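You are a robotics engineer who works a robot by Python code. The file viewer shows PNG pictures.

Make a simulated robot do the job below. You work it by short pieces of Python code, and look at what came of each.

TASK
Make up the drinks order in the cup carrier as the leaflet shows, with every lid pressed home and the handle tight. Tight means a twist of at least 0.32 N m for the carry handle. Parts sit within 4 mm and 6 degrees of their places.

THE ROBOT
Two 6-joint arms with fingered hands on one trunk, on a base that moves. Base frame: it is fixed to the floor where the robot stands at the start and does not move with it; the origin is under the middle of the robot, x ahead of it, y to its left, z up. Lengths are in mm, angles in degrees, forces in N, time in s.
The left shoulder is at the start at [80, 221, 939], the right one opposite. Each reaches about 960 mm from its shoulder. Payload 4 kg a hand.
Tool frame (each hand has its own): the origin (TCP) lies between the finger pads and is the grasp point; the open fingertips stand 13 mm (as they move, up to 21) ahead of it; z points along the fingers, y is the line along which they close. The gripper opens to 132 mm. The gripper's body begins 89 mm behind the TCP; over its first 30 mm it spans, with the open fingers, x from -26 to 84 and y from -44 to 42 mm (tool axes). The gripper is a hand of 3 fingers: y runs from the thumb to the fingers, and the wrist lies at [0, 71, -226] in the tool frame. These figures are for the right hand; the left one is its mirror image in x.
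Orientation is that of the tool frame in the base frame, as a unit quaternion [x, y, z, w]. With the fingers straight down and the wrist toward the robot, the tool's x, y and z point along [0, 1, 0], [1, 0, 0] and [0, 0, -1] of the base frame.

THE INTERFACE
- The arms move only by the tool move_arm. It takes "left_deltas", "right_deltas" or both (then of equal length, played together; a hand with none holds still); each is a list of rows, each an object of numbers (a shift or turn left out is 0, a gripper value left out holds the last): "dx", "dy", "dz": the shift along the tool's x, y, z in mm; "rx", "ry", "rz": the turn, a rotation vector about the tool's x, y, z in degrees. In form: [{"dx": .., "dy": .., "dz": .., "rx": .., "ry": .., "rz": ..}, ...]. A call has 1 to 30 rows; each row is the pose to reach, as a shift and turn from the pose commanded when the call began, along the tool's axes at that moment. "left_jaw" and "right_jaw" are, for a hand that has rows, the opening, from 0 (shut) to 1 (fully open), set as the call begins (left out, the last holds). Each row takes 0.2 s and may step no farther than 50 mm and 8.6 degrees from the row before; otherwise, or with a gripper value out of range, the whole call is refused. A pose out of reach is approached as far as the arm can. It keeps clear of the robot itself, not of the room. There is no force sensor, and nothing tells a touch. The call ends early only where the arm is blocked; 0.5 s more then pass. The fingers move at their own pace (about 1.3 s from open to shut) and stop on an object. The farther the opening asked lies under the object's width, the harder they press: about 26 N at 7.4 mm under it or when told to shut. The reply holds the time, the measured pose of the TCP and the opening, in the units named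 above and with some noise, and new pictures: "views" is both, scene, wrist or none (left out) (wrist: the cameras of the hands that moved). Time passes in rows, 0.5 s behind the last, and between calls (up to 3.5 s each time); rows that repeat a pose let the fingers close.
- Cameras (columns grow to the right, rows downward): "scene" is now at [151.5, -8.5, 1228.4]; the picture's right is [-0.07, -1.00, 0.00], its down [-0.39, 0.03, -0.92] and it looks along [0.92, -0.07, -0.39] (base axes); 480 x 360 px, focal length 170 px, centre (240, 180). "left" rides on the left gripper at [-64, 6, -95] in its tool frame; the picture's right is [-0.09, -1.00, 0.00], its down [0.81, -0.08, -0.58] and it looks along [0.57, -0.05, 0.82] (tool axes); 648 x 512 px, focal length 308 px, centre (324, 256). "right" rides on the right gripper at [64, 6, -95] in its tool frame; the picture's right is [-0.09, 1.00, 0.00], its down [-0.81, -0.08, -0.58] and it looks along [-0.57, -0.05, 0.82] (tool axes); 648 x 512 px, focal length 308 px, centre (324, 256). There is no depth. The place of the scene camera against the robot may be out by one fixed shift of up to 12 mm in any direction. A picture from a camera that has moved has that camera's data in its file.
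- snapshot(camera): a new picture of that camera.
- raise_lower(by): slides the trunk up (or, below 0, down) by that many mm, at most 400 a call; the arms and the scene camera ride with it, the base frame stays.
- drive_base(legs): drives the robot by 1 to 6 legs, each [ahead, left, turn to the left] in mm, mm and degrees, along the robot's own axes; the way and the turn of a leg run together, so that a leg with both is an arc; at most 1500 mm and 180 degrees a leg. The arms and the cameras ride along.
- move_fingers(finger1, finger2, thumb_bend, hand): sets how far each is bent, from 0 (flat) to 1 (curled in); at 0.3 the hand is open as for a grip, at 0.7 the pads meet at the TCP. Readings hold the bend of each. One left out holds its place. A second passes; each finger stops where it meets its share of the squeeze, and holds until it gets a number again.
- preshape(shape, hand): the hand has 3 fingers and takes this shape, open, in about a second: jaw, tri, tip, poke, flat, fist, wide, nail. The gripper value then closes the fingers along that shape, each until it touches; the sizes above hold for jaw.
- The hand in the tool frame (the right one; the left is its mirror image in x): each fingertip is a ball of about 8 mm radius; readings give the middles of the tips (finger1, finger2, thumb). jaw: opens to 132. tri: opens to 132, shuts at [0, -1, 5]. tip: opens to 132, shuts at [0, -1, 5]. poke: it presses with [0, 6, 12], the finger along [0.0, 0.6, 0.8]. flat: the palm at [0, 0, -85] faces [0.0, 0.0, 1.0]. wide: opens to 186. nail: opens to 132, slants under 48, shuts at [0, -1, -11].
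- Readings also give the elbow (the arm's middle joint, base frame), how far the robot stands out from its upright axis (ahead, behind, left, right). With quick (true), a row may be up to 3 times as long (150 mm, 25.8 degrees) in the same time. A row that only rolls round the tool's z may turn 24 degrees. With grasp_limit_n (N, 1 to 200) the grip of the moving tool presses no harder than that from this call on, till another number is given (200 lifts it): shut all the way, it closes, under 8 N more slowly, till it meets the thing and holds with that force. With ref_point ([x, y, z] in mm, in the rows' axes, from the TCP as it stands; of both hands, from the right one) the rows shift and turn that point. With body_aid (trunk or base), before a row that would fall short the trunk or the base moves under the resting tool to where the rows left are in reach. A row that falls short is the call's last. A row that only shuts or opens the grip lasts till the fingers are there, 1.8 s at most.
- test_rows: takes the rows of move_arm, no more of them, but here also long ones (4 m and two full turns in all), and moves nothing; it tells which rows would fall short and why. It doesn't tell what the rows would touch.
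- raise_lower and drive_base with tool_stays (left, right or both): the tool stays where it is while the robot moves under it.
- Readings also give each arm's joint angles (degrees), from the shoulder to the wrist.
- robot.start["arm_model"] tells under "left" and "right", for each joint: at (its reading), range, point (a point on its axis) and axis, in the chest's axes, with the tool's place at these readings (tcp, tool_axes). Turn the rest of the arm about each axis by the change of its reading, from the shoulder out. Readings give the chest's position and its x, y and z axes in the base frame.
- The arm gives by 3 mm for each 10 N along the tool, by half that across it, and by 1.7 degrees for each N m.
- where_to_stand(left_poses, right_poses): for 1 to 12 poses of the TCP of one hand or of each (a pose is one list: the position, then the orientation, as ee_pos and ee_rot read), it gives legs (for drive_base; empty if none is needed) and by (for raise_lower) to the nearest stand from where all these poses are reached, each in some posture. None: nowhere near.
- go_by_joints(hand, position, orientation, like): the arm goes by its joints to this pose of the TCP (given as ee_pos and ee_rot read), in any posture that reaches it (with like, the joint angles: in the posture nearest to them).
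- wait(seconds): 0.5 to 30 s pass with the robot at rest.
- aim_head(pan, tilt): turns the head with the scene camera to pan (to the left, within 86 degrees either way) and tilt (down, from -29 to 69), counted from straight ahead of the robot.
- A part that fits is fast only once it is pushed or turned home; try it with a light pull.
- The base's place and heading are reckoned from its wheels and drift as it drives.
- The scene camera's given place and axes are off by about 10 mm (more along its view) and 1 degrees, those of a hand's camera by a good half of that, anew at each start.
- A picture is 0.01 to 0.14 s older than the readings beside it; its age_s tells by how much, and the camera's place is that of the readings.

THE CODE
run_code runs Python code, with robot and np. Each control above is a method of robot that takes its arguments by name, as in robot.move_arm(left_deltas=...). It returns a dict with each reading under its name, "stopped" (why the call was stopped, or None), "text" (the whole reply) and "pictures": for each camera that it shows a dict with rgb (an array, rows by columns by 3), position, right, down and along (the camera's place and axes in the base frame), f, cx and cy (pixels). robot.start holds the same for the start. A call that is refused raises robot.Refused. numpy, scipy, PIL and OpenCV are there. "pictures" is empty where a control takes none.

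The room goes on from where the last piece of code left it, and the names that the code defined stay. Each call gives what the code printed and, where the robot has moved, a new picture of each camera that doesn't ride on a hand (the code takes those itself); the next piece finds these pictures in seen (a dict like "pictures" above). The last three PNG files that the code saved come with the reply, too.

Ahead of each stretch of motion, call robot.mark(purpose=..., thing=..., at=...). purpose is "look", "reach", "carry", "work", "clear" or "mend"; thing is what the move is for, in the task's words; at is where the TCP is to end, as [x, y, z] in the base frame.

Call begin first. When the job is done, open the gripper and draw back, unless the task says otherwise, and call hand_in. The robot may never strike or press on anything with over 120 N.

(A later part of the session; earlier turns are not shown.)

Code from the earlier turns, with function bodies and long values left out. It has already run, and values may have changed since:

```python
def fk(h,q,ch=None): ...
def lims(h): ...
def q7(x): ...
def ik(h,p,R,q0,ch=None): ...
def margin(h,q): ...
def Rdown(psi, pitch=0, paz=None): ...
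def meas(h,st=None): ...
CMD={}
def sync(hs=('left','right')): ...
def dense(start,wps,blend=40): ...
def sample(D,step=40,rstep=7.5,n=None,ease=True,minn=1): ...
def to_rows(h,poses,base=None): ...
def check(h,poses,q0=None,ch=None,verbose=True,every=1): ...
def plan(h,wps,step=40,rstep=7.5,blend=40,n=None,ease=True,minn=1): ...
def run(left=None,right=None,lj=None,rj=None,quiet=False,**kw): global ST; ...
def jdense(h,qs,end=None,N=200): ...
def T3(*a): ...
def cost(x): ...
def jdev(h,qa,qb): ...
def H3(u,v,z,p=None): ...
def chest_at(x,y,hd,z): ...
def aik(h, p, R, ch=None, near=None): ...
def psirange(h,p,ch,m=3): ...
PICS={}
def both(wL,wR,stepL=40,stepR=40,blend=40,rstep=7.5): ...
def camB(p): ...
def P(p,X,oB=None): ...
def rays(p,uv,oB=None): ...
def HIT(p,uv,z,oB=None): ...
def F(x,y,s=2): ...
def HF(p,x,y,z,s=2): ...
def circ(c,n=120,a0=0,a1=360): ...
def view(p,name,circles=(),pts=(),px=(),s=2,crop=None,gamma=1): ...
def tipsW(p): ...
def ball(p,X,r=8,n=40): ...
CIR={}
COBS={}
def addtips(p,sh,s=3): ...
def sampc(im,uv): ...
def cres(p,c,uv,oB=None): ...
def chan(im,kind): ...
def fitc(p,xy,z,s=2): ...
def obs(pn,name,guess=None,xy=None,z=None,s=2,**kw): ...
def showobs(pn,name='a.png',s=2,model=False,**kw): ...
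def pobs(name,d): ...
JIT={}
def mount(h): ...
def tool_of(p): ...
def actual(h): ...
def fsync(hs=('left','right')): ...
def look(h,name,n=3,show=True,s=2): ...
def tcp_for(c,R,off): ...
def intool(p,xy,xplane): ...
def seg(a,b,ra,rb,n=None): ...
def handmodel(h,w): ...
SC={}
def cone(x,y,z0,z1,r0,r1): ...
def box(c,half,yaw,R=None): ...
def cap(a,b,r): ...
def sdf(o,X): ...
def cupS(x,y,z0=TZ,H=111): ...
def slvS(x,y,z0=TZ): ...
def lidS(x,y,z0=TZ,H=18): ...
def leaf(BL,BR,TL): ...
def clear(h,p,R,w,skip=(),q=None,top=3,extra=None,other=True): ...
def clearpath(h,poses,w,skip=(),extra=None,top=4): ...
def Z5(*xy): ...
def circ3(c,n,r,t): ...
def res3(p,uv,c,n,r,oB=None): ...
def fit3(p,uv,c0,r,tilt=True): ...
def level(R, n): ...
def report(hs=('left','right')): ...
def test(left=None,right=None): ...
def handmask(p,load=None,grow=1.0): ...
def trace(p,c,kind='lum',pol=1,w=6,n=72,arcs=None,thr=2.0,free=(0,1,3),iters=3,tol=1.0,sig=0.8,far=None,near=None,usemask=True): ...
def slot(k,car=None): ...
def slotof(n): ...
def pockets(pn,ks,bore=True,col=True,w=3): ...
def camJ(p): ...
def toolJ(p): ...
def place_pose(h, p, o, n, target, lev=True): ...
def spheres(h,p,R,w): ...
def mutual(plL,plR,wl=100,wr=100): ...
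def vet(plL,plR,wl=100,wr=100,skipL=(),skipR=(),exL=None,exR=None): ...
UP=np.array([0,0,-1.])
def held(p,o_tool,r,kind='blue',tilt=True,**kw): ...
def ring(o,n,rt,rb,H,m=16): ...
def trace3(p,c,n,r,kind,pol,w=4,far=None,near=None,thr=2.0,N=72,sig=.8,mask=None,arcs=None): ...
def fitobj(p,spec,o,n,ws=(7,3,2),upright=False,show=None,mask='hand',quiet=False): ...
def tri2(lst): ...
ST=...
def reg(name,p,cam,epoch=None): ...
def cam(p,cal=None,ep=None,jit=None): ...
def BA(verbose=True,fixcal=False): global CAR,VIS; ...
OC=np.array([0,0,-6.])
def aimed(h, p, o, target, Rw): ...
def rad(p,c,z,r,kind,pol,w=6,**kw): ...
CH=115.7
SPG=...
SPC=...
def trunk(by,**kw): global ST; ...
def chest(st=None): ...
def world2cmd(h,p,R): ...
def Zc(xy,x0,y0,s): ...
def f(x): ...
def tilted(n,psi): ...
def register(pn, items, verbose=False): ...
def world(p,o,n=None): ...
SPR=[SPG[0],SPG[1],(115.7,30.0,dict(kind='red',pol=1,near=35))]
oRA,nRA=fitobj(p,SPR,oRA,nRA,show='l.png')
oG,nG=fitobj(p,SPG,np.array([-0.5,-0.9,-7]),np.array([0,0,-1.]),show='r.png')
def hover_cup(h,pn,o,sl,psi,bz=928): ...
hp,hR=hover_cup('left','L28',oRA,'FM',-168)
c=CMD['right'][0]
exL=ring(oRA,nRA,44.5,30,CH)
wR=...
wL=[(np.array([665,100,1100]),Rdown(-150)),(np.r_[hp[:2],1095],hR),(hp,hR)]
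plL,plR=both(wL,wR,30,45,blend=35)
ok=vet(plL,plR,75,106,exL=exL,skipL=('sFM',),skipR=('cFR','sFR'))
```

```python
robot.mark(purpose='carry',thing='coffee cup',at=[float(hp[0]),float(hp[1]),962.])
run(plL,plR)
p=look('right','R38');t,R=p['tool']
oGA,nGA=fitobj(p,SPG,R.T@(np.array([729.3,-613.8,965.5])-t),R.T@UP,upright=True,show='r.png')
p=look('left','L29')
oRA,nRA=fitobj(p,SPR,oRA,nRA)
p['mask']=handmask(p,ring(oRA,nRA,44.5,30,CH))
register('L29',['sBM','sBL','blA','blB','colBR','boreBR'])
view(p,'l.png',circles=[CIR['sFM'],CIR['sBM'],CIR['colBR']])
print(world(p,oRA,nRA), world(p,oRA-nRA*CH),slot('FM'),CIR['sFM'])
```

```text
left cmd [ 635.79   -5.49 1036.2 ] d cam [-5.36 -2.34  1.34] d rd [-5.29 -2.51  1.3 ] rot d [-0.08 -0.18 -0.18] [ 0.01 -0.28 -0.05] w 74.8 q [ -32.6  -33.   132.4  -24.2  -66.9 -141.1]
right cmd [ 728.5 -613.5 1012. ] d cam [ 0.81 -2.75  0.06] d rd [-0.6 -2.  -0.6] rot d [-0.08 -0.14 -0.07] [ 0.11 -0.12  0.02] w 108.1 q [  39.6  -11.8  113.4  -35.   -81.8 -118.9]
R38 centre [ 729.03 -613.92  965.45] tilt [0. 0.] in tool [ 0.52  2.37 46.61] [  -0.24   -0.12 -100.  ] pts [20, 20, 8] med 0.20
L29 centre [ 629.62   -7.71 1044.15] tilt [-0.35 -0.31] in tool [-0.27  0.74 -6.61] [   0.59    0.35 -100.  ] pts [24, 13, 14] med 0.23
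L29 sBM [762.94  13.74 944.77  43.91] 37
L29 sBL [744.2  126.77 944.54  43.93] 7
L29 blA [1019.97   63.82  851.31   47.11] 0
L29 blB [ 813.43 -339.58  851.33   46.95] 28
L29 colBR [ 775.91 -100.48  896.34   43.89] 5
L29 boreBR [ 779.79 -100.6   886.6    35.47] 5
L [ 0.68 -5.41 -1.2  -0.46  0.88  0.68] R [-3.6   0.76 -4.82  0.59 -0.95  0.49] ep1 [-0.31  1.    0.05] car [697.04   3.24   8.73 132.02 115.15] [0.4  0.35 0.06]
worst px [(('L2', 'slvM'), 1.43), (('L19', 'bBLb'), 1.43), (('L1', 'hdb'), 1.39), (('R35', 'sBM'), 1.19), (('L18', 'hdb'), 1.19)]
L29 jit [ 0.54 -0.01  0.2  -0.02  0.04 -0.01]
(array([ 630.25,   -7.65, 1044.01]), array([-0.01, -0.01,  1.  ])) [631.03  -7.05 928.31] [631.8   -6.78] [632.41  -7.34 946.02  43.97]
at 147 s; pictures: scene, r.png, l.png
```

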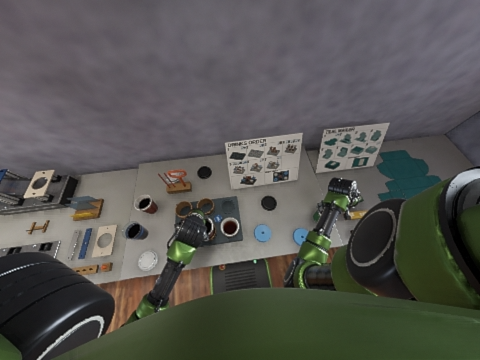

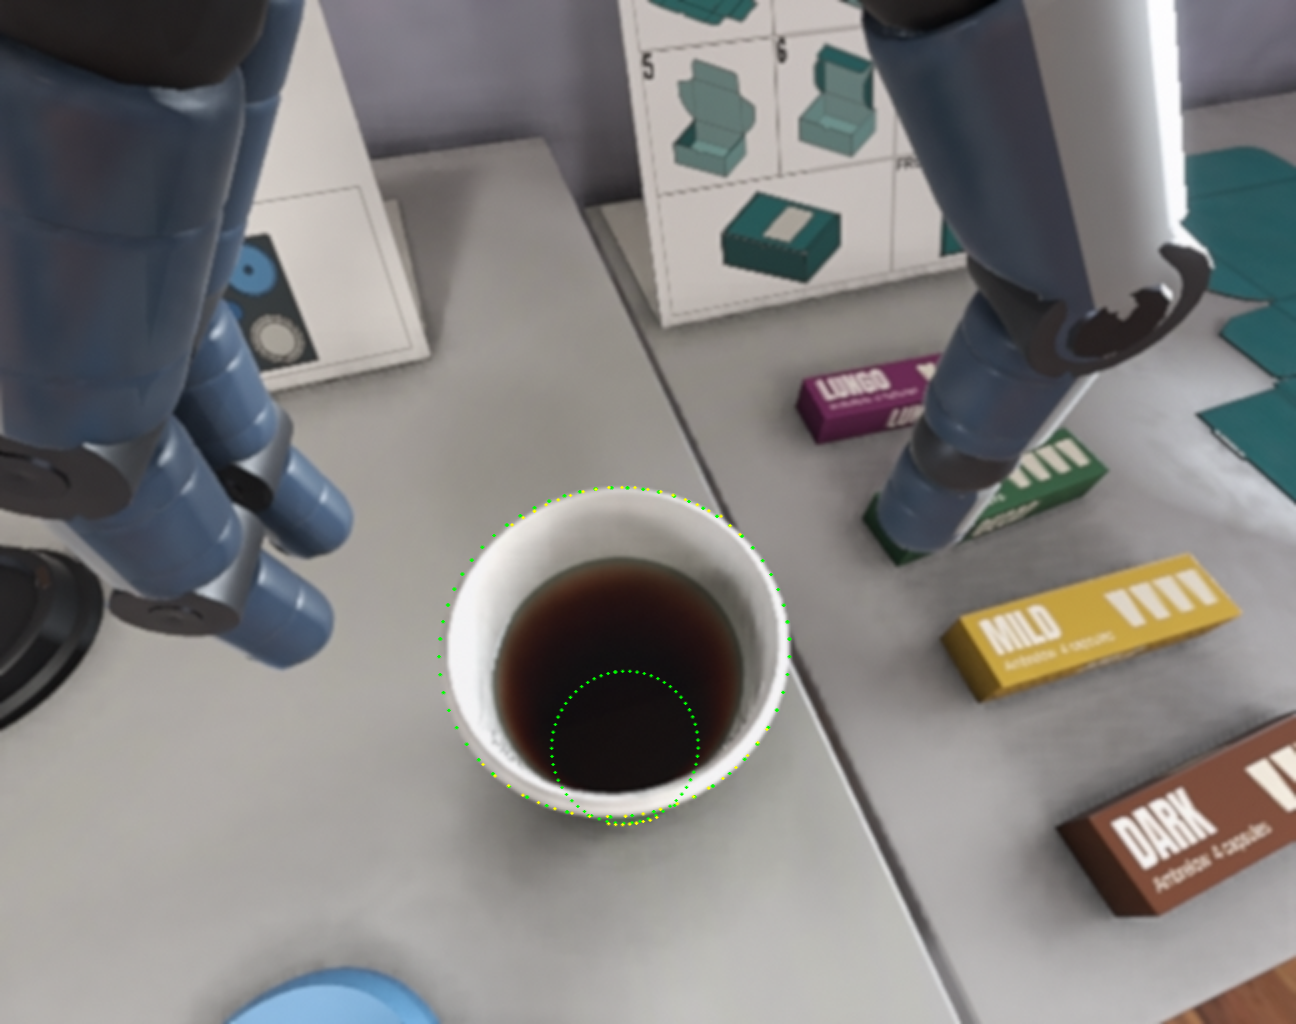

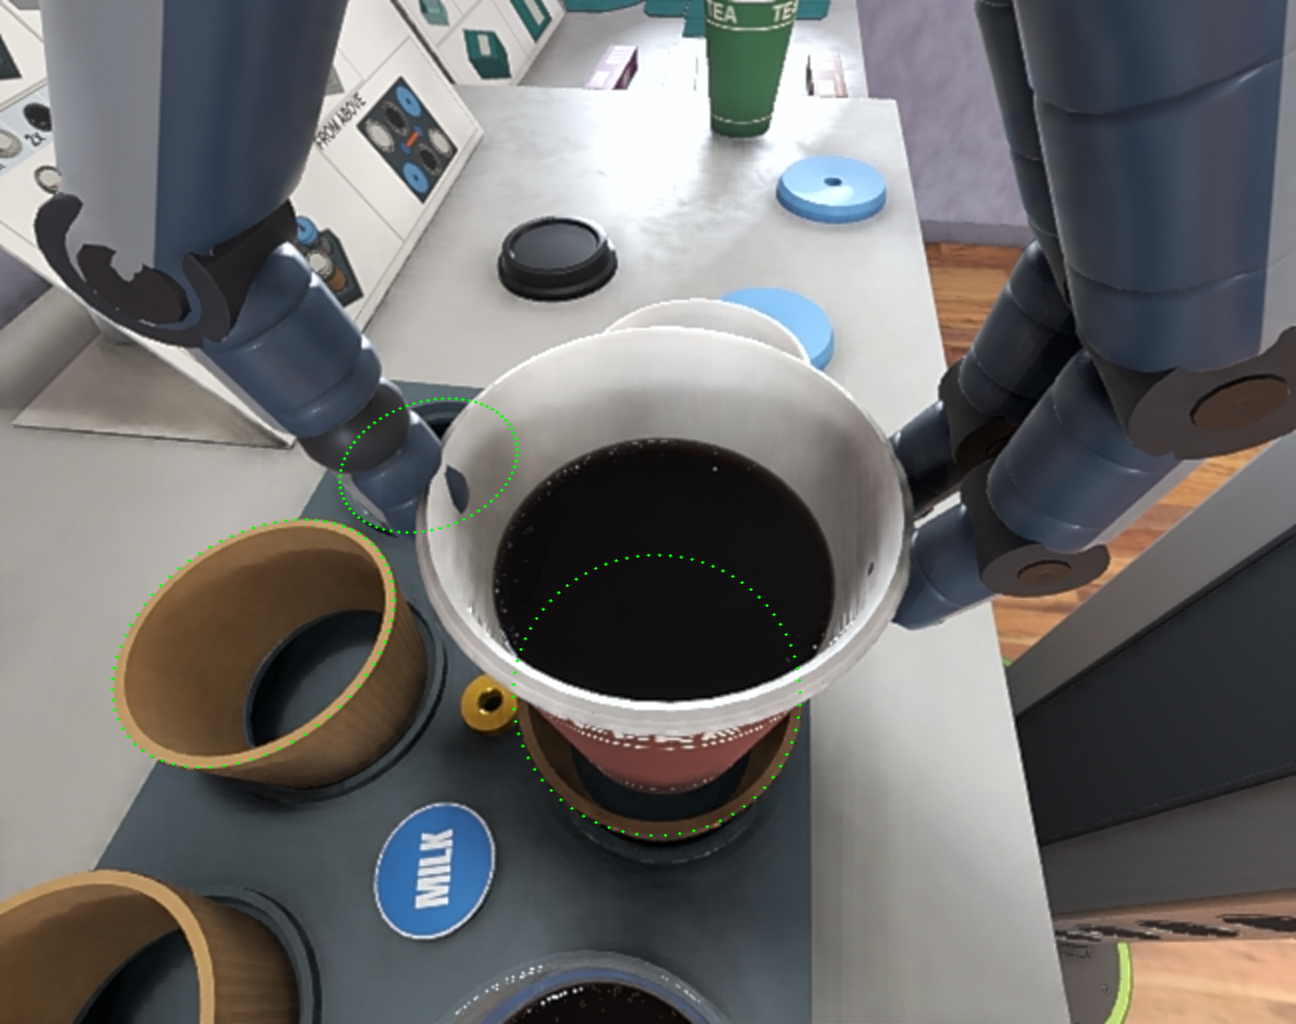

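```python
def sxy(sl): return slot(sl)*.6+CIR['s'+sl][:2]*.4 if 's'+sl in CIR else slot(sl)
tp,tR=place_pose('left',PICS['L29'],oRA,nRA,np.r_[sxy('FM'),852.6+CH])
t,R=PICS['R38']['tool'];gp=CMD['right'][0]+R@(oGA-(np.array(OC)+[0,-1,0]))
plL,plR=both([(tp+[0,0,45],tR),(tp,tR)],[(gp+[0,0,20],CMD['right'][1]),(gp,CMD['right'][1])],16,18,blend=20)
if vet(plL,plR,75,108,skipL=('sFM',),skipR=('grnA',)):
    robot.mark(purpose='carry',thing='coffee cup',at=[float(x) for x in tp])
    run(plL,plR)
    p=look('left','L30');o2,n2=fitobj(p,SPG[:2],oRA,nRA,upright=True,show='l.png')
    p=look('right','R39');oGA,nGA=fitobj(p,SPG,np.array(OC,float),nGA,upright=True,show='r.png')
```

```text
left rows 7 worst err 0.0 min margin 16.6
left clearance [(29.5, 'sBM', 'thumbT', 6), (51.5, 'colFM', 'thumbT', 6), (54.6, 'creamL', 'thumbT', 6), (56.4, 'cFR', 'fingerT', 4)]
right rows 7 worst err 0.0 min margin 33.4
right clearance [(108.0, 'buB', 'fingerT', 6), (189.8, 'blB', 'fingerT', 6), (235.2, 'buA', 'fingerT', 6), (236.6, 'leaf1', 'fingerT', 6)]
between arms (np.float64(253.9), 4)
left cmd [637.53  -4.88 960.49] d cam [-3.26 -2.87  2.52] d rd [-4.13 -2.22  3.21] rot d [ 0.2  -0.1  -0.16] [ 0.24 -0.02 -0.05] w 74.7 q [ -31.9  -31.8  119.5  -26.2  -56.4 -136.4]
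right cmd [ 728.29 -610.18  959.38] d cam [-0.46 -2.13 -0.03] d rd [-0.29 -0.62 -1.48] rot d [-0.2  -0.02 -0.04] [-0.12 -0.11 -0.09] w 108.1 q [  39.   -12.2  105.   -36.4  -74.9 -113.2]
L30 centre [633.65  -7.61 969.65] tilt [0. 0.] in tool [-0.25  0.61 -6.65] [   0.04    0.44 -100.  ] pts [24, 17] med 0.15
R39 centre [ 727.36 -613.24  965.64] tilt [ 0. -0.] in tool [ 0.41 -0.98 -6.28] [  -0.05   -0.34 -100.  ] pts [21, 19, 14] med 0.23
at 149 s; pictures: scene, l.png, r.png
```

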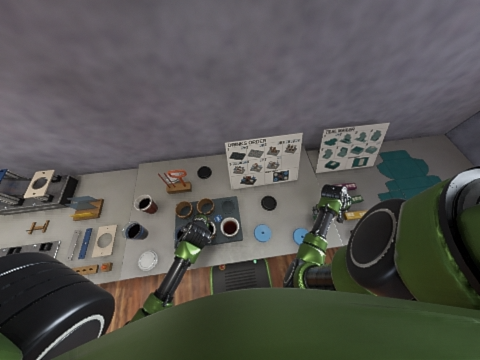

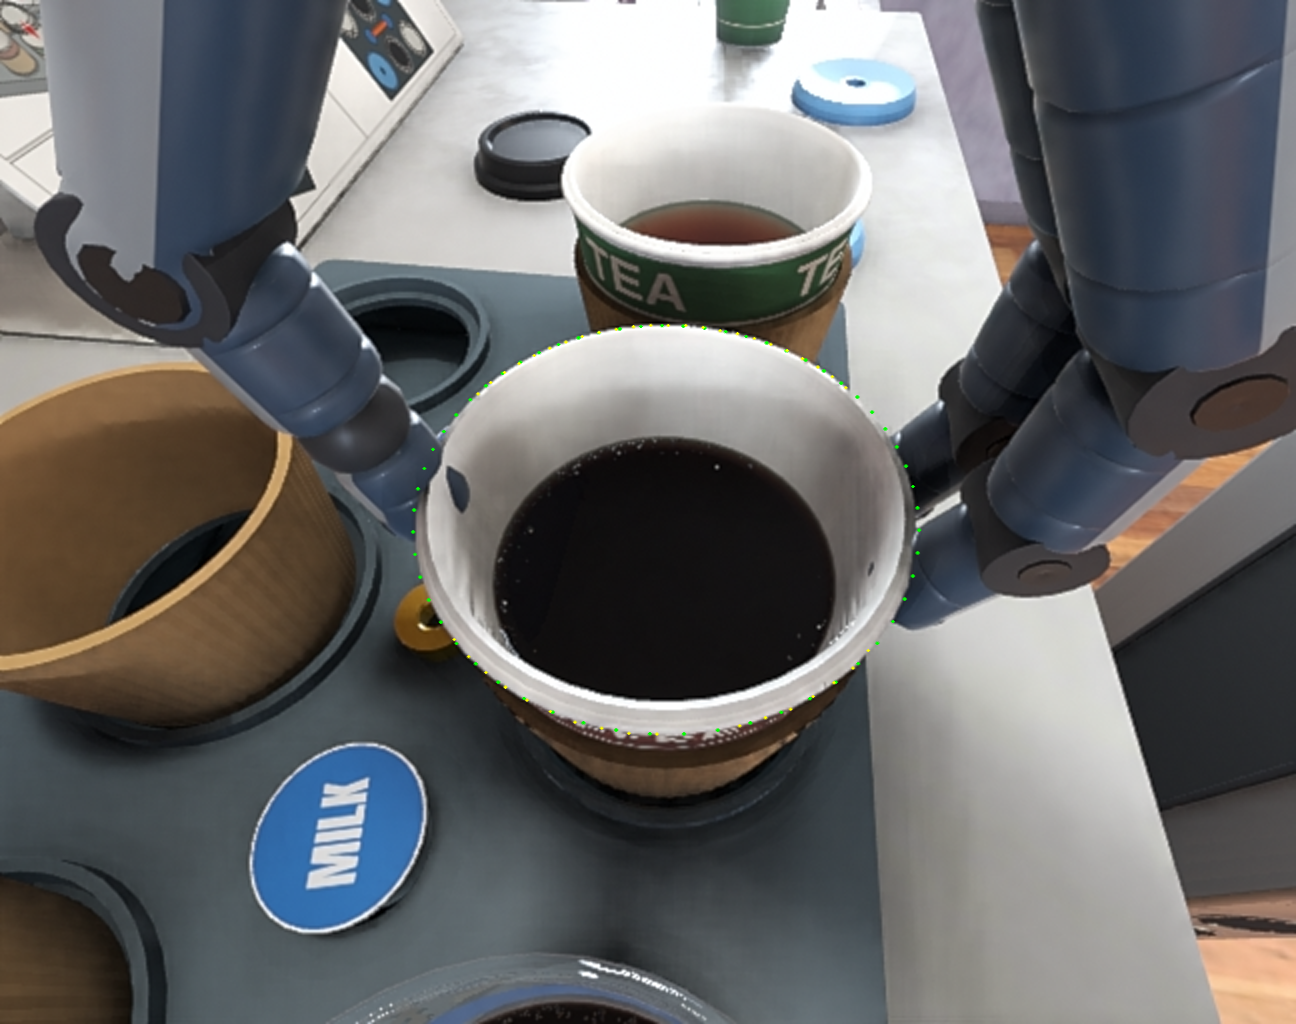

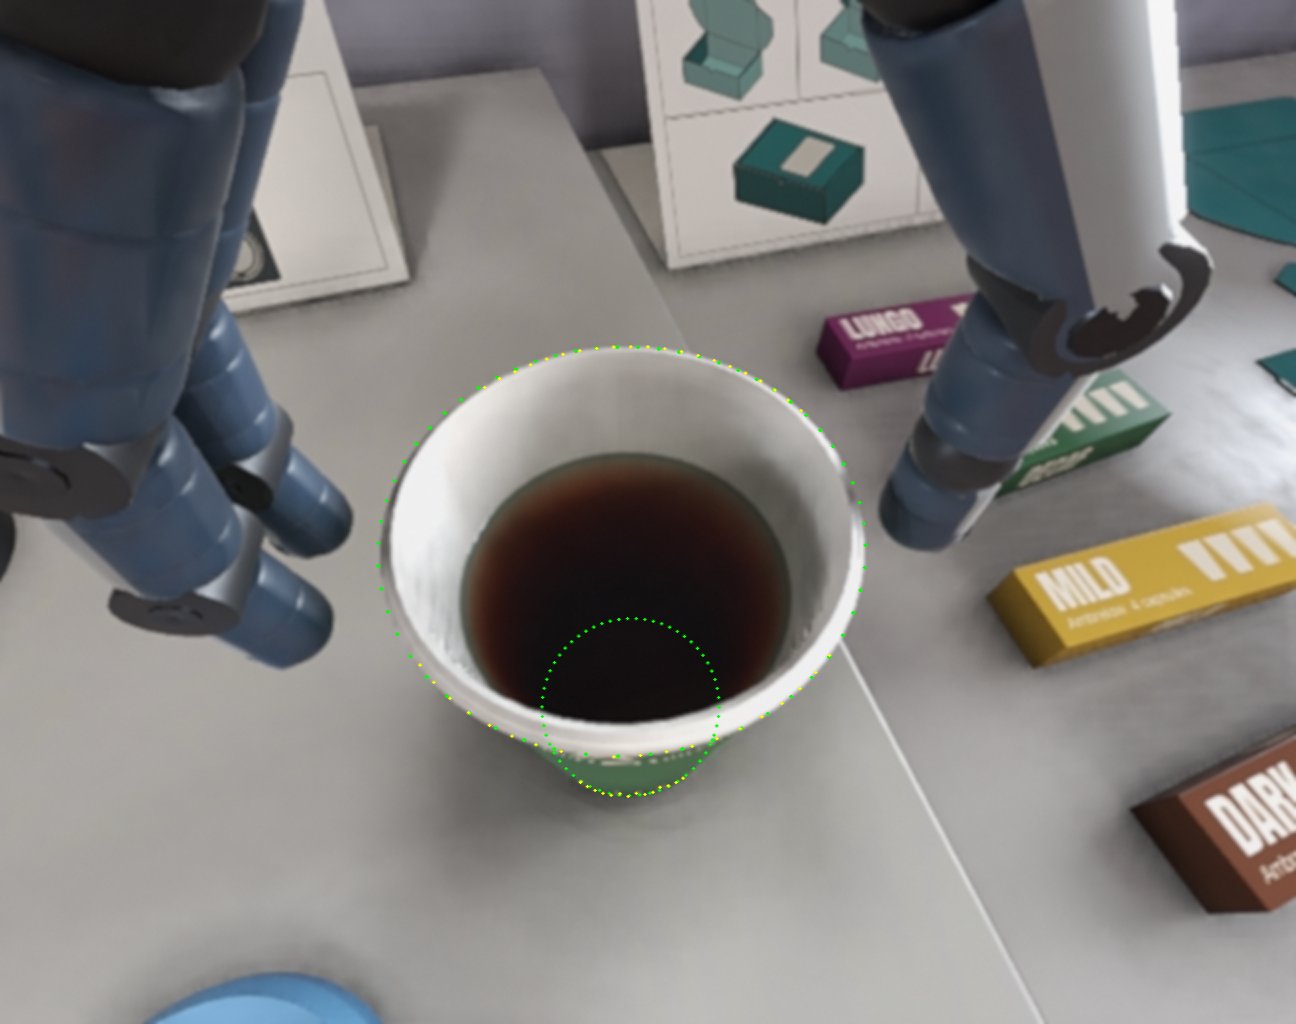

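```python
robot.mark(purpose='reach',thing='tea cup',at=[float(x) for x in gp])
run([CMD['left']],[CMD['right']],lj=0.81,rj=0,grasp_limit_n=12)
p=look('left','L31');o2,n2=fitobj(p,SPG[:2],oRA,nRA,upright=True,show='l.png')
p=look('right','R40');oGA,nGA=fitobj(p,SPG,oGA,nGA,show='r.png')
SC['cFM']=cone(632.5,-7.2,853,969.5,30,44.5);SC.pop('grnA',None)
hp,hR=hover_cup('right','R40',oGA,'BL',180)
c=CMD['right'][0];cl=CMD['left'][0]
wR=[(np.r_[c[:2],1040],Rdown(88)),(np.array([790,-300,1100]),Rdown(128)),(np.array([775,-60,1105]),Rdown(165)),(np.r_[hp[:2],1105],hR),(hp,hR)]
wL=[(np.r_[cl[:2],1030],CMD['left'][1]),(np.array([680,170,1035]),Rdown(-135)),(np.array([774.5,338.5,1030]),Rdown(-100)),(np.array([774.5,338.5,1008]),Rdown(-100))]
plR=plan('right',wR,step=36,blend=50);plL=plan('left',wL,step=36,blend=35)
print(len(plL),len(plR),hp)
exR=ring(oGA,nGA,44.5,30,CH)
vet(plL,plR,107,75,exR=exR,skipL=('sFM','cFM'),skipR=('sBL',))
```

```text
left cmd [637.53  -4.88 960.49] d cam [-4.8  -2.19  1.91] d rd [-4.83 -1.82  2.41] rot d [ 0.3  -0.1  -0.11] [ 0.24 -0.02 -0.05] w 106.8 q [ -32.   -31.8  119.3  -26.3  -56.3 -136.1]
right cmd [ 728.29 -610.18  959.38] d cam [-0.68 -2.01 -0.34] d rd [-0.49 -0.52 -1.78] rot d [-0.18 -0.01 -0.04] [-0.12 -0.11 -0.09] w 76.4 q [  39.   -12.3  105.   -36.4  -74.9 -113.2]
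L31 centre [632.3   -6.98 970.26] tilt [-0.  0.] in tool [-0.18  0.44 -7.86] [  -0.12    0.4  -100.  ] pts [24, 18] med 0.11
R40 centre [ 727.28 -613.36  965.8 ] tilt [ 0.07 -0.19] in tool [ 0.26 -1.21 -6.76] [  -0.16   -0.64 -100.  ] pts [20, 20, 13] med 0.22
14 26 [ 744.49  129.39 1037.29]
left rows 14 worst err 0.0 min margin 16.8
left clearance [(25.4, 'sBM', 'thumbT', 0), (31.4, 'redB', 'fingerT', 13), (51.1, 'cFL', 'fingerT', 4), (62.2, 'cFR', 'fingerT', 0)]
right rows 26 worst err 0.0 min margin 10.9
right clearance [(31.6, 'colBL', 'load', 25), (38.1, 'carrier', 'load', 25), (41.3, 'sBM', 'load', 25), (48.5, 'creamL', 'load', 25)]
between arms (np.float64(-9.0), 25)
at 151 s; pictures: scene, l.png, r.png
```

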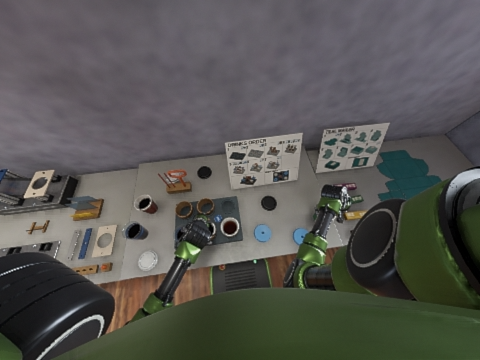

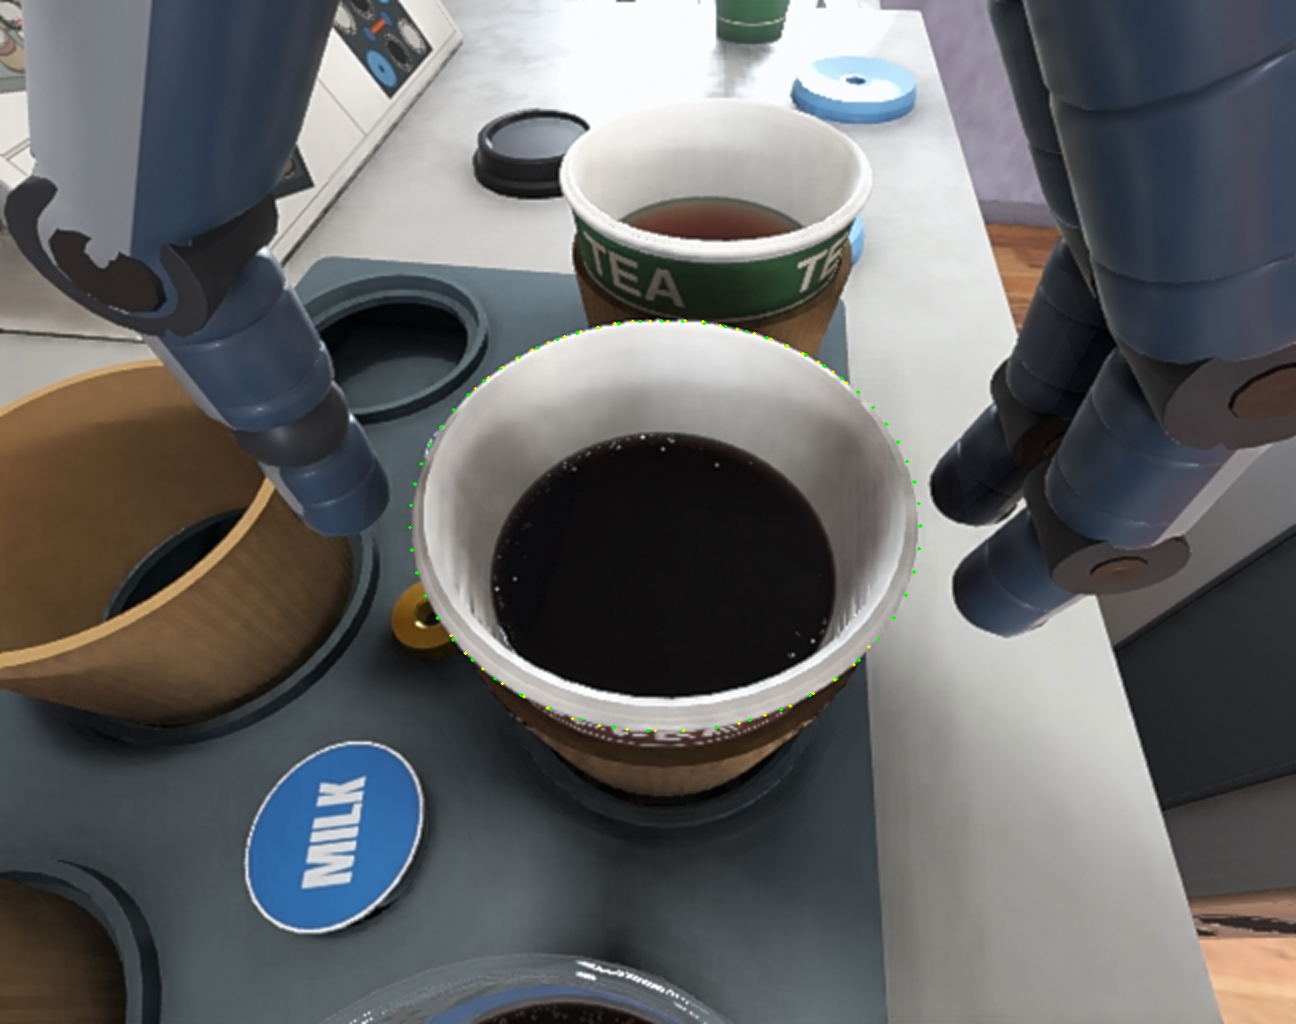

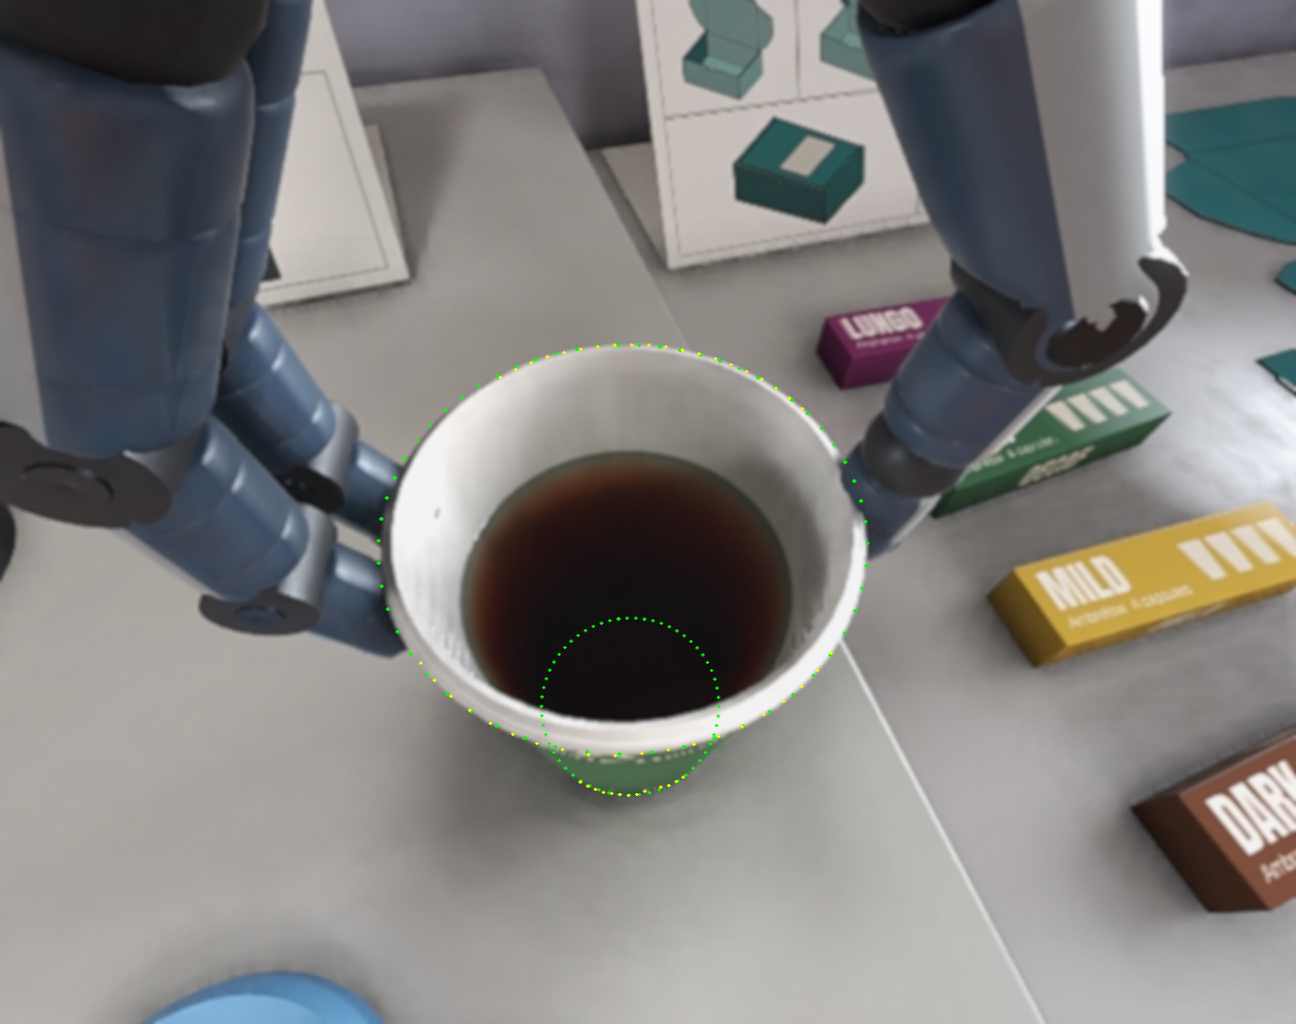

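```python
# measure clrA from L25 / R35
p=PICS['L25'];t,R=p['tool']
try: print(fitobj(p,SPC,R.T@(np.array([628,352,965.5])-t),R.T@UP,upright=True,show='l.png',ws=(9,4,2)))
except Exception as e: print(e)
for tgt,nm in [((774.5,338.5),'redB'),((630,352),'clrA')]:
  for pl_ in (-60,-80,-100,-120):
    for pr in (180,200,215):
        wL=[(np.r_[cl[:2],1030],CMD['left'][1]),(np.array([680,170,1035]),Rdown(-135)),(np.r_[tgt,1008],Rdown(pl_)),(np.r_[tgt,958],Rdown(pl_))]
        wR=[(np.r_[c[:2],1040],Rdown(88)),(np.array([790,-300,1100]),Rdown(128)),(np.array([775,-60,1105]),Rdown(165)),(np.r_[hp[:2],1105],Rdown(pr)),(np.r_[hp[:2],962],Rdown(pr))]
        a=plan('left',wL,step=45);b=plan('right',wR,step=45)
        print(nm,pl_,pr,end=' ');mutual(a,b,107,75)
```

```text
L25 centre [628.89 355.39 966.48] tilt [-0. -0.] in tool [-76.05 -94.43  37.62] [  -0.22   -0.07 -100.  ] pts [17, 12, 14] med 0.31
(array([-76.05, -94.43,  37.62]), array([-0., -0., -1.]))
redB -60 180 between arms (np.float64(-39.3), 22)
redB -60 200 between arms (np.float64(-16.3), 22)
redB -60 215 between arms (np.float64(2.1), 24)
redB -80 180 between arms (np.float64(-35.9), 22)
redB -80 200 between arms (np.float64(-13.0), 22)
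redB -80 215 between arms (np.float64(5.3), 24)
redB -100 180 between arms (np.float64(-26.8), 22)
redB -100 200 between arms (np.float64(-4.9), 22)
redB -100 215 between arms (np.float64(13.4), 24)
redB -120 180 between arms (np.float64(-14.4), 22)
redB -120 200 between arms (np.float64(8.2), 22)
redB -120 215 between arms (np.float64(26.5), 24)
clrA -60 180 between arms (np.float64(25.3), 22)
clrA -60 200 between arms (np.float64(45.3), 22)
clrA -60 215 between arms (np.float64(63.3), 24)
clrA -80 180 between arms (np.float64(32.6), 22)
clrA -80 200 between arms (np.float64(52.7), 22)
clrA -80 215 between arms (np.float64(70.3), 24)
clrA -100 180 between arms (np.float64(46.2), 22)
clrA -100 200 between arms (np.float64(65.2), 22)
clrA -100 215 between arms (np.float64(82.6), 24)
clrA -120 180 between arms (np.float64(63.5), 22)
clrA -120 200 between arms (np.float64(81.4), 22)
clrA -120 215 between arms (np.float64(98.4), 24)
at 151 s; pictures: l.png
```

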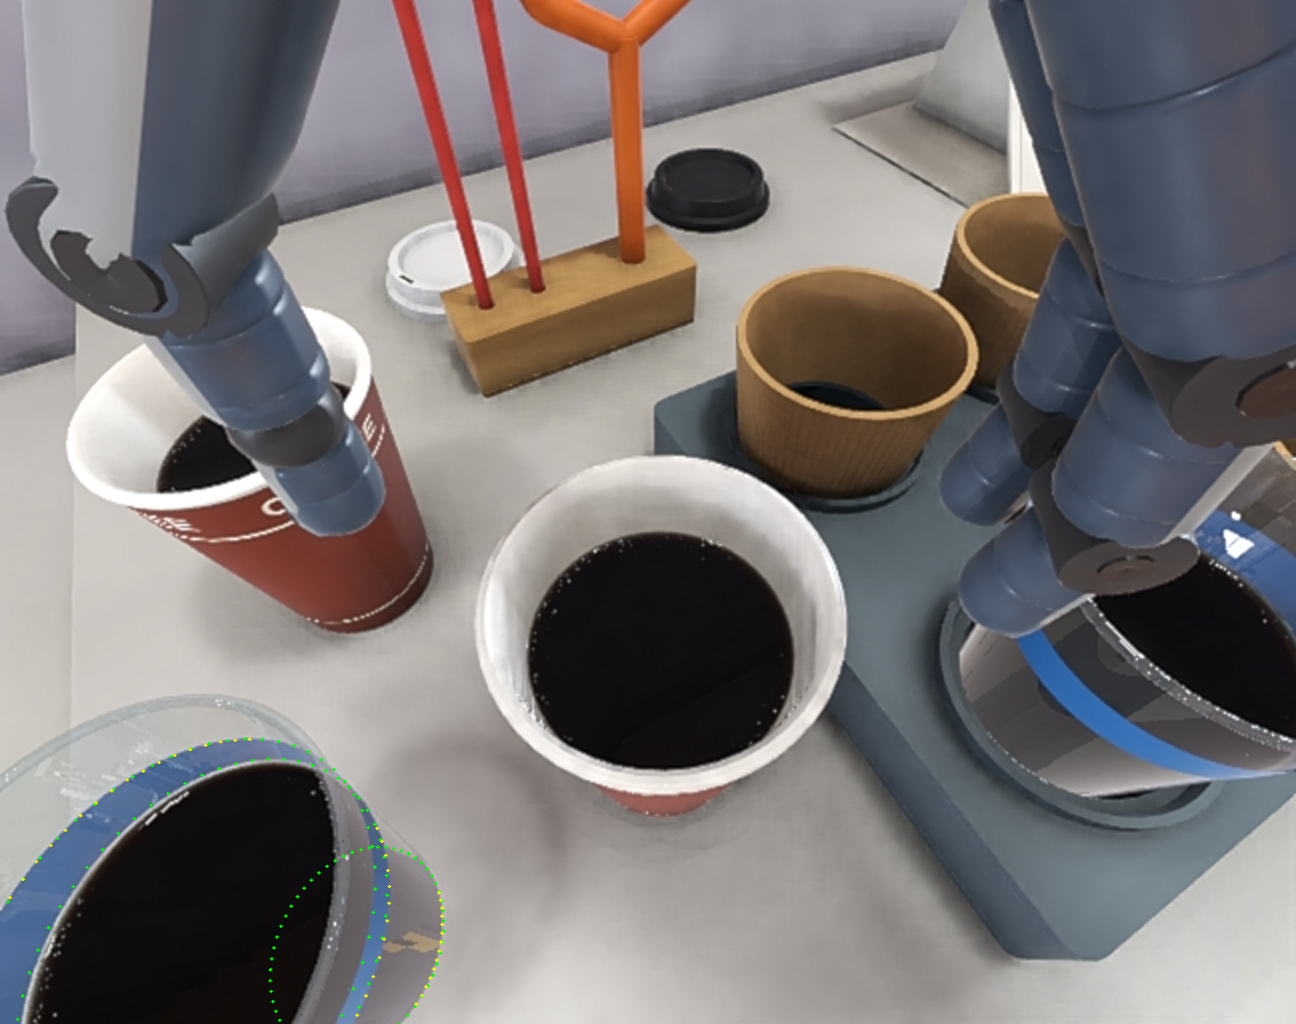

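```python
SC['clrA']=cone(628.9,355.4,849.8,965.5,28,43.2)
hp,hR=hover_cup('right','R40',oGA,'BL',193)
wR=[(np.r_[c[:2],1040],Rdown(88)),(np.array([790,-300,1100]),Rdown(128)),(np.array([775,-60,1105]),Rdown(168)),(np.r_[hp[:2],1100],hR),(hp,hR)]
wL=[(np.r_[cl[:2],1030],CMD['left'][1]),(np.array([660,170,1035]),Rdown(-135)),(np.array([632.5,356.5,1025]),Rdown(-102)),(np.array([632.5,356.5,1006]),Rdown(-102))]
plR=plan('right',wR,step=36,blend=50);plL=plan('left',wL,step=30,blend=35)
print(len(plL),len(plR),hp)
if vet(plL,plR,107,75,exR=exR,skipL=('sFM','cFM'),skipR=('sBL',)):
    robot.mark(purpose='carry',thing='tea cup',at=[float(hp[0]),float(hp[1]),962.])
    run(plL,plR)
    p=look('left','L32');t,R=p['tool']
    oCA,nCA=fitobj(p,SPC,R.T@(np.array([628.9,355.4,965.5])-t),R.T@UP,upright=True,show='l.png')
    p=look('right','R41')
    oGA,nGA=fitobj(p,SPG,oGA,nGA)
    p['mask']=handmask(p,ring(oGA,nGA,44.5,30,CH))
    register('R41',['sBM','creamLw'])
    view(p,'r.png',circles=[CIR['sBL'],CIR['sBM'],CIR['creamLw']])
    print(world(p,oGA,nGA), world(p,oGA-nGA*CH),slot('BL'),CIR['sBL'])
```

```text
16 26 [ 744.47  129.11 1037.29]
left rows 16 worst err 0.0 min margin 16.4
left clearance [(23.5, 'sBM', 'thumbT', 0), (31.5, 'clrA', 'fingerT', 15), (51.3, 'cFL', 'fingerT', 5), (61.9, 'cFR', 'fingerT', 0)]
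right rows 26 worst err 0.0 min margin 11.2
right clearance [(31.6, 'colBL', 'load', 25), (38.1, 'carrier', 'load', 25), (40.7, 'sBM', 'load', 25), (48.4, 'creamL', 'load', 25)]
between arms (np.float64(68.0), 25)
left cmd [ 632.5  356.5 1006. ] d cam [-2.73 -1.07  0.76] d rd [-2.4 -0.9  0.5] rot d [ 0.07 -0.33 -0.22] [-0.02 -0.23 -0.29] w 106.8 q [  40.1  -10.1  111.4  -19.8  -66.  -148.5]
right cmd [ 744.47  129.11 1037.29] d cam [ 1.28 -1.24 -2.34] d rd [ 0.43 -1.51 -2.99] rot d [-0.08 -0.14  0.01] [-0.03 -0.1  -0.13] w 74.6 q [ -59.1   25.4   71.4  -33.2  -74.  -122.4]
L32 centre [628.46 356.87 968.05] tilt [-0. -0.] in tool [-1.79 -1.03 38.71] [   0.54   -0.24 -100.  ] pts [36, 16, 14] med 0.20
R41 centre [ 747.23  128.08 1041.04] tilt [-0.02 -0.32] in tool [ 0.15 -1.49 -6.09] [   0.75    0.28 -100.  ] pts [22, 20, 11] med 0.17
R41 sBM [763.69  13.95 944.72  43.93] 0
R41 creamLw [689.19  56.63 903.5   18.01] 72
L [ 0.75 -5.28 -0.93 -0.46  0.88  0.68] R [-3.77  0.85 -4.58  0.59 -0.96  0.5 ] ep1 [-0.27  0.84  0.06] car [697.31   3.06   8.73 131.92 115.06] [0.38 0.34 0.06]
worst px [(('L2', 'slvM'), 1.44), (('L19', 'bBLb'), 1.42), (('L1', 'hdb'), 1.38), (('R35', 'sBM'), 1.19), (('L18', 'hdb'), 1.18)]
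R41 jit [ 0.25  1.14  0.58 -0.09  0.    0.04]
(array([ 746.79,  129.44, 1041.31]), array([ 0.  , -0.01,  1.  ])) [746.76 130.26 925.62] [745.03 126.81] [745.59 126.98 944.44  43.92]
at 157 s; pictures: scene, l.png, r.png
```

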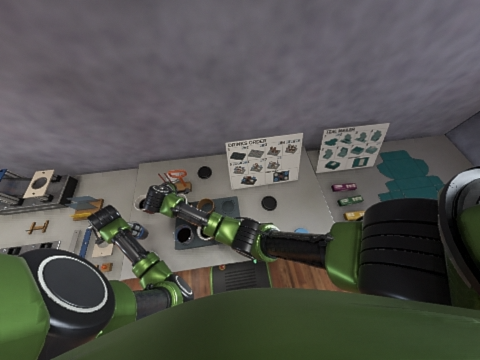

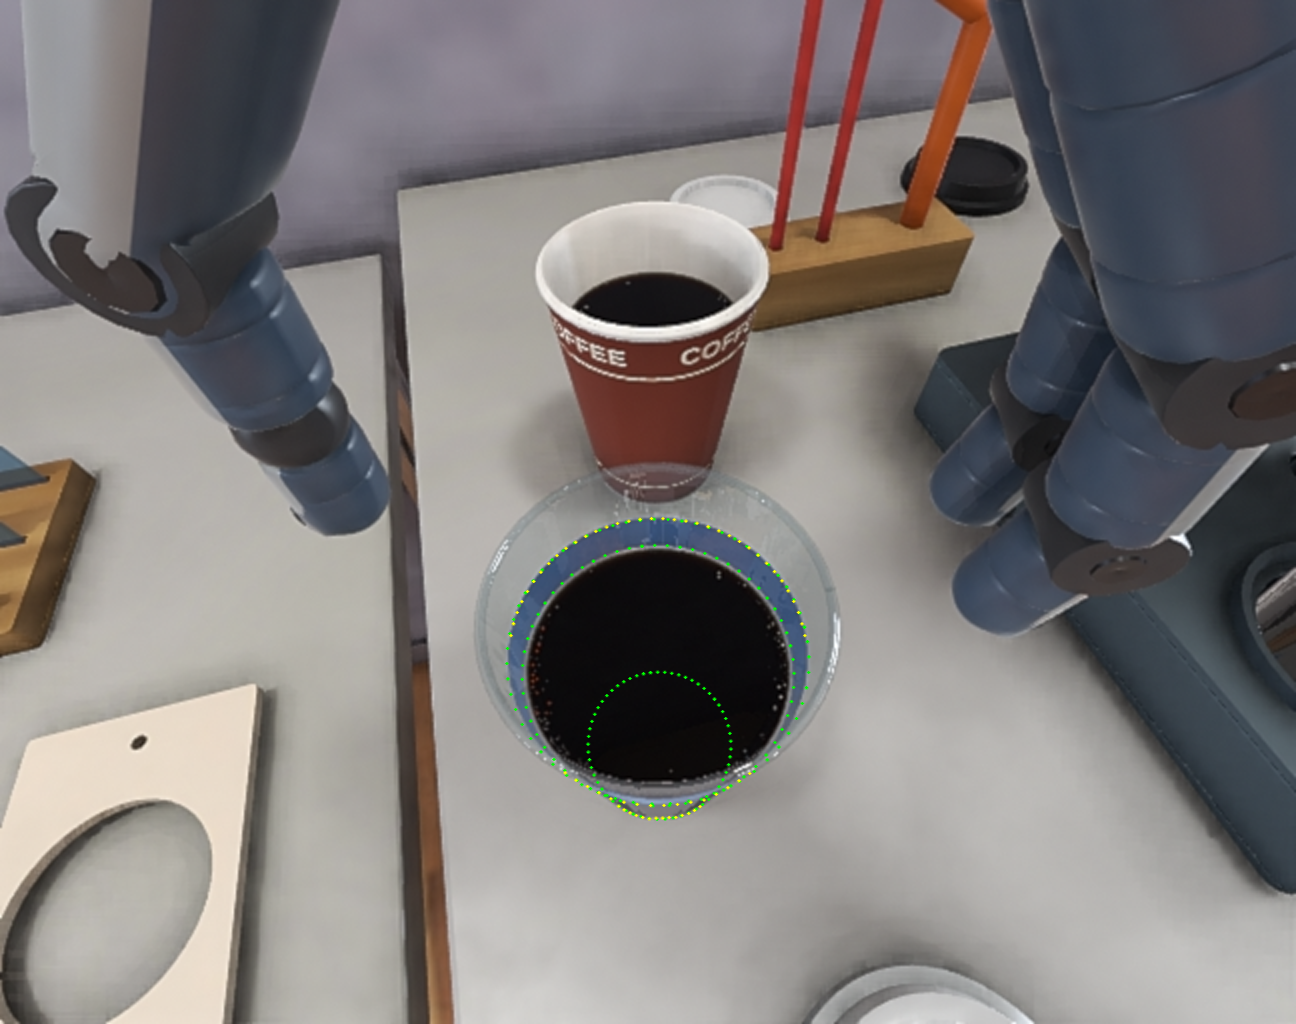

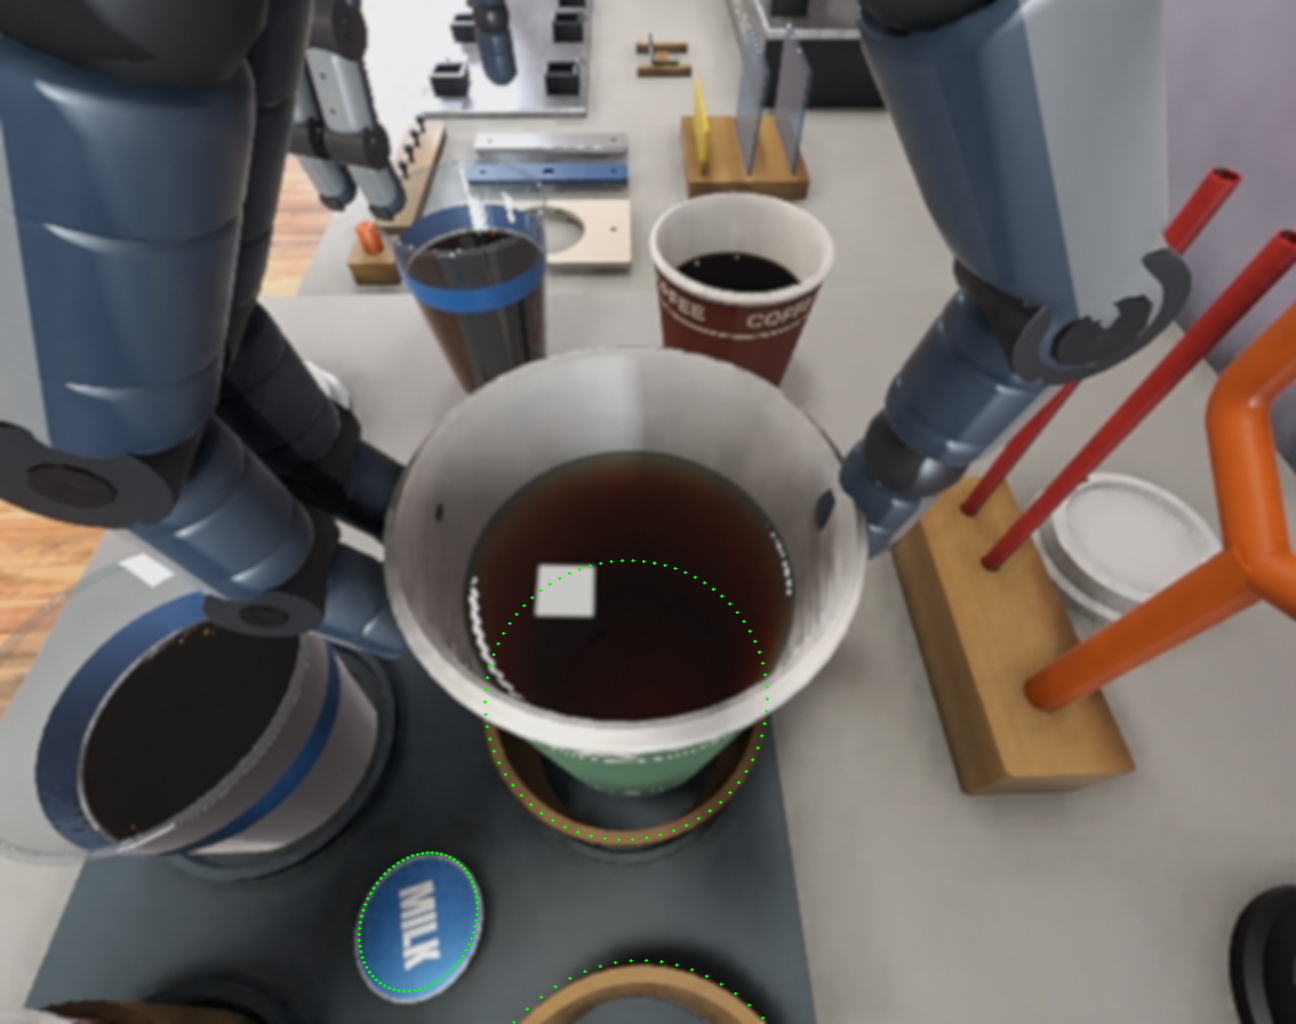

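```python
p=PICS['R41']
COBS.pop(('R41','creamLw'),None);BA(verbose=[]);print(JIT.get('R41'))
c1,u1=trace(p,CIR['sBL'],kind='brown',pol=1,w=5,near=65,free=(0,1),usemask=False);print(c1,len(u1),CIR['sBL'])
c2,u2=trace(p,CIR['sBM'],kind='brown',pol=1,w=6,far=60,free=(0,1),usemask=False);print(c2,len(u2),CIR['sBM'])
c3,u3=trace(p,CIR['creamLw'],kind='blue',w=8,free=(0,1),usemask=False);print(c3,len(u3),CIR['creamLw'])
c4,u4=trace(p,CIR['colFL'],kind='lum',pol=0,w=4,near=60,free=(0,1),usemask=False);print(c4,len(u4),CIR['colFL'])
view(p,'r.png',circles=[c1,c2,c3,c4],px=[u1,u2,u3,u4],crop=(100,300,480,512),s=4)
print(world(p,oGA,nGA), world(p,oGA-nGA*CH))
print(ST['text'])
```

```text
L [ 0.68 -5.42 -1.2  -0.46  0.88  0.68] R [-3.6   0.76 -4.81  0.59 -0.95  0.49] ep1 [-0.3   1.    0.05] car [697.04   3.24   8.73 132.02 115.15] [0.4  0.35 0.06]
worst px [(('L2', 'slvM'), 1.43), (('L19', 'bBLb'), 1.43), (('L1', 'hdb'), 1.39), (('R35', 'sBM'), 1.19), (('L18', 'hdb'), 1.19)]
[ 0.25  1.14  0.58 -0.09  0.    0.04]
[745.49 124.62 944.54  43.94] 26 [745.35 127.2  944.54  43.94]
[763.69  13.95 944.71  43.93] 0 [763.69  13.95 944.71  43.93]
[689.19  56.63 903.5   18.01] 72 [688.41  58.8  903.5   18.01]
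[615.04 104.65 896.28  43.9 ] 24 [614.31 107.03 896.28  43.9 ]
(array([ 746.79,  129.44, 1041.31]), array([ 0.  , -0.01,  1.  ])) [746.76 130.26 925.62]
time: 157.4
left_ee_pos: [630.1, 355.6, 1006.5]
left_ee_rot: [0.994, -0.107, 0.002, 0.0]
left_grip_width: 106.8
left_shape: jaw
left_bend: [0.38, 0.38, 0.38]
left_fingertips: [[-11.7, 61.0, 5.1], [11.7, 60.8, 4.7], [0.6, -63.5, 3.9]]
left_joint angles: [40.1, -10.1, 0.0, 111.4, -19.8, -66.0, -148.5]
left_elbow: [386.4, 25.9, 1203.5]
right_ee_pos: [744.9, 127.6, 1034.3]
right_ee_rot: [0.782, -0.623, 0.0, 0.001]
right_grip_width: 74.6
right_shape: jaw
right_bend: [0.49, 0.49, 0.46]
right_fingertips: [[12.2, 42.9, 5.6], [-12.3, 42.9, 5.4], [-0.1, -48.9, 3.9]]
right_joint angles: [-59.1, 25.4, 0.0, 71.4, -33.2, -74.0, -122.4]
right_elbow: [543.8, -207.0, 1258.1]
left joints allow a turn about the tool's z of: [10.0, -80.0]
right joints allow a turn about the tool's z of: [100.0, -40.0]
trunk travel left (down, up): [-833.0, 7.0]
robot x, y, heading: [356.0, -180.5, 8.8]
stands out: [506.0, 290.0, 568.0, 317.0]
chest position: [360.7, -178.0, 1579.9]
chest axes: [[0.9887, 0.1502, -0.0017], [-0.1502, 0.9887, -0.0016], [0.0014, 0.0018, 1.0]]
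head pan, tilt: [-8.0, 62.1]
at 157 s; pictures: r.png
```

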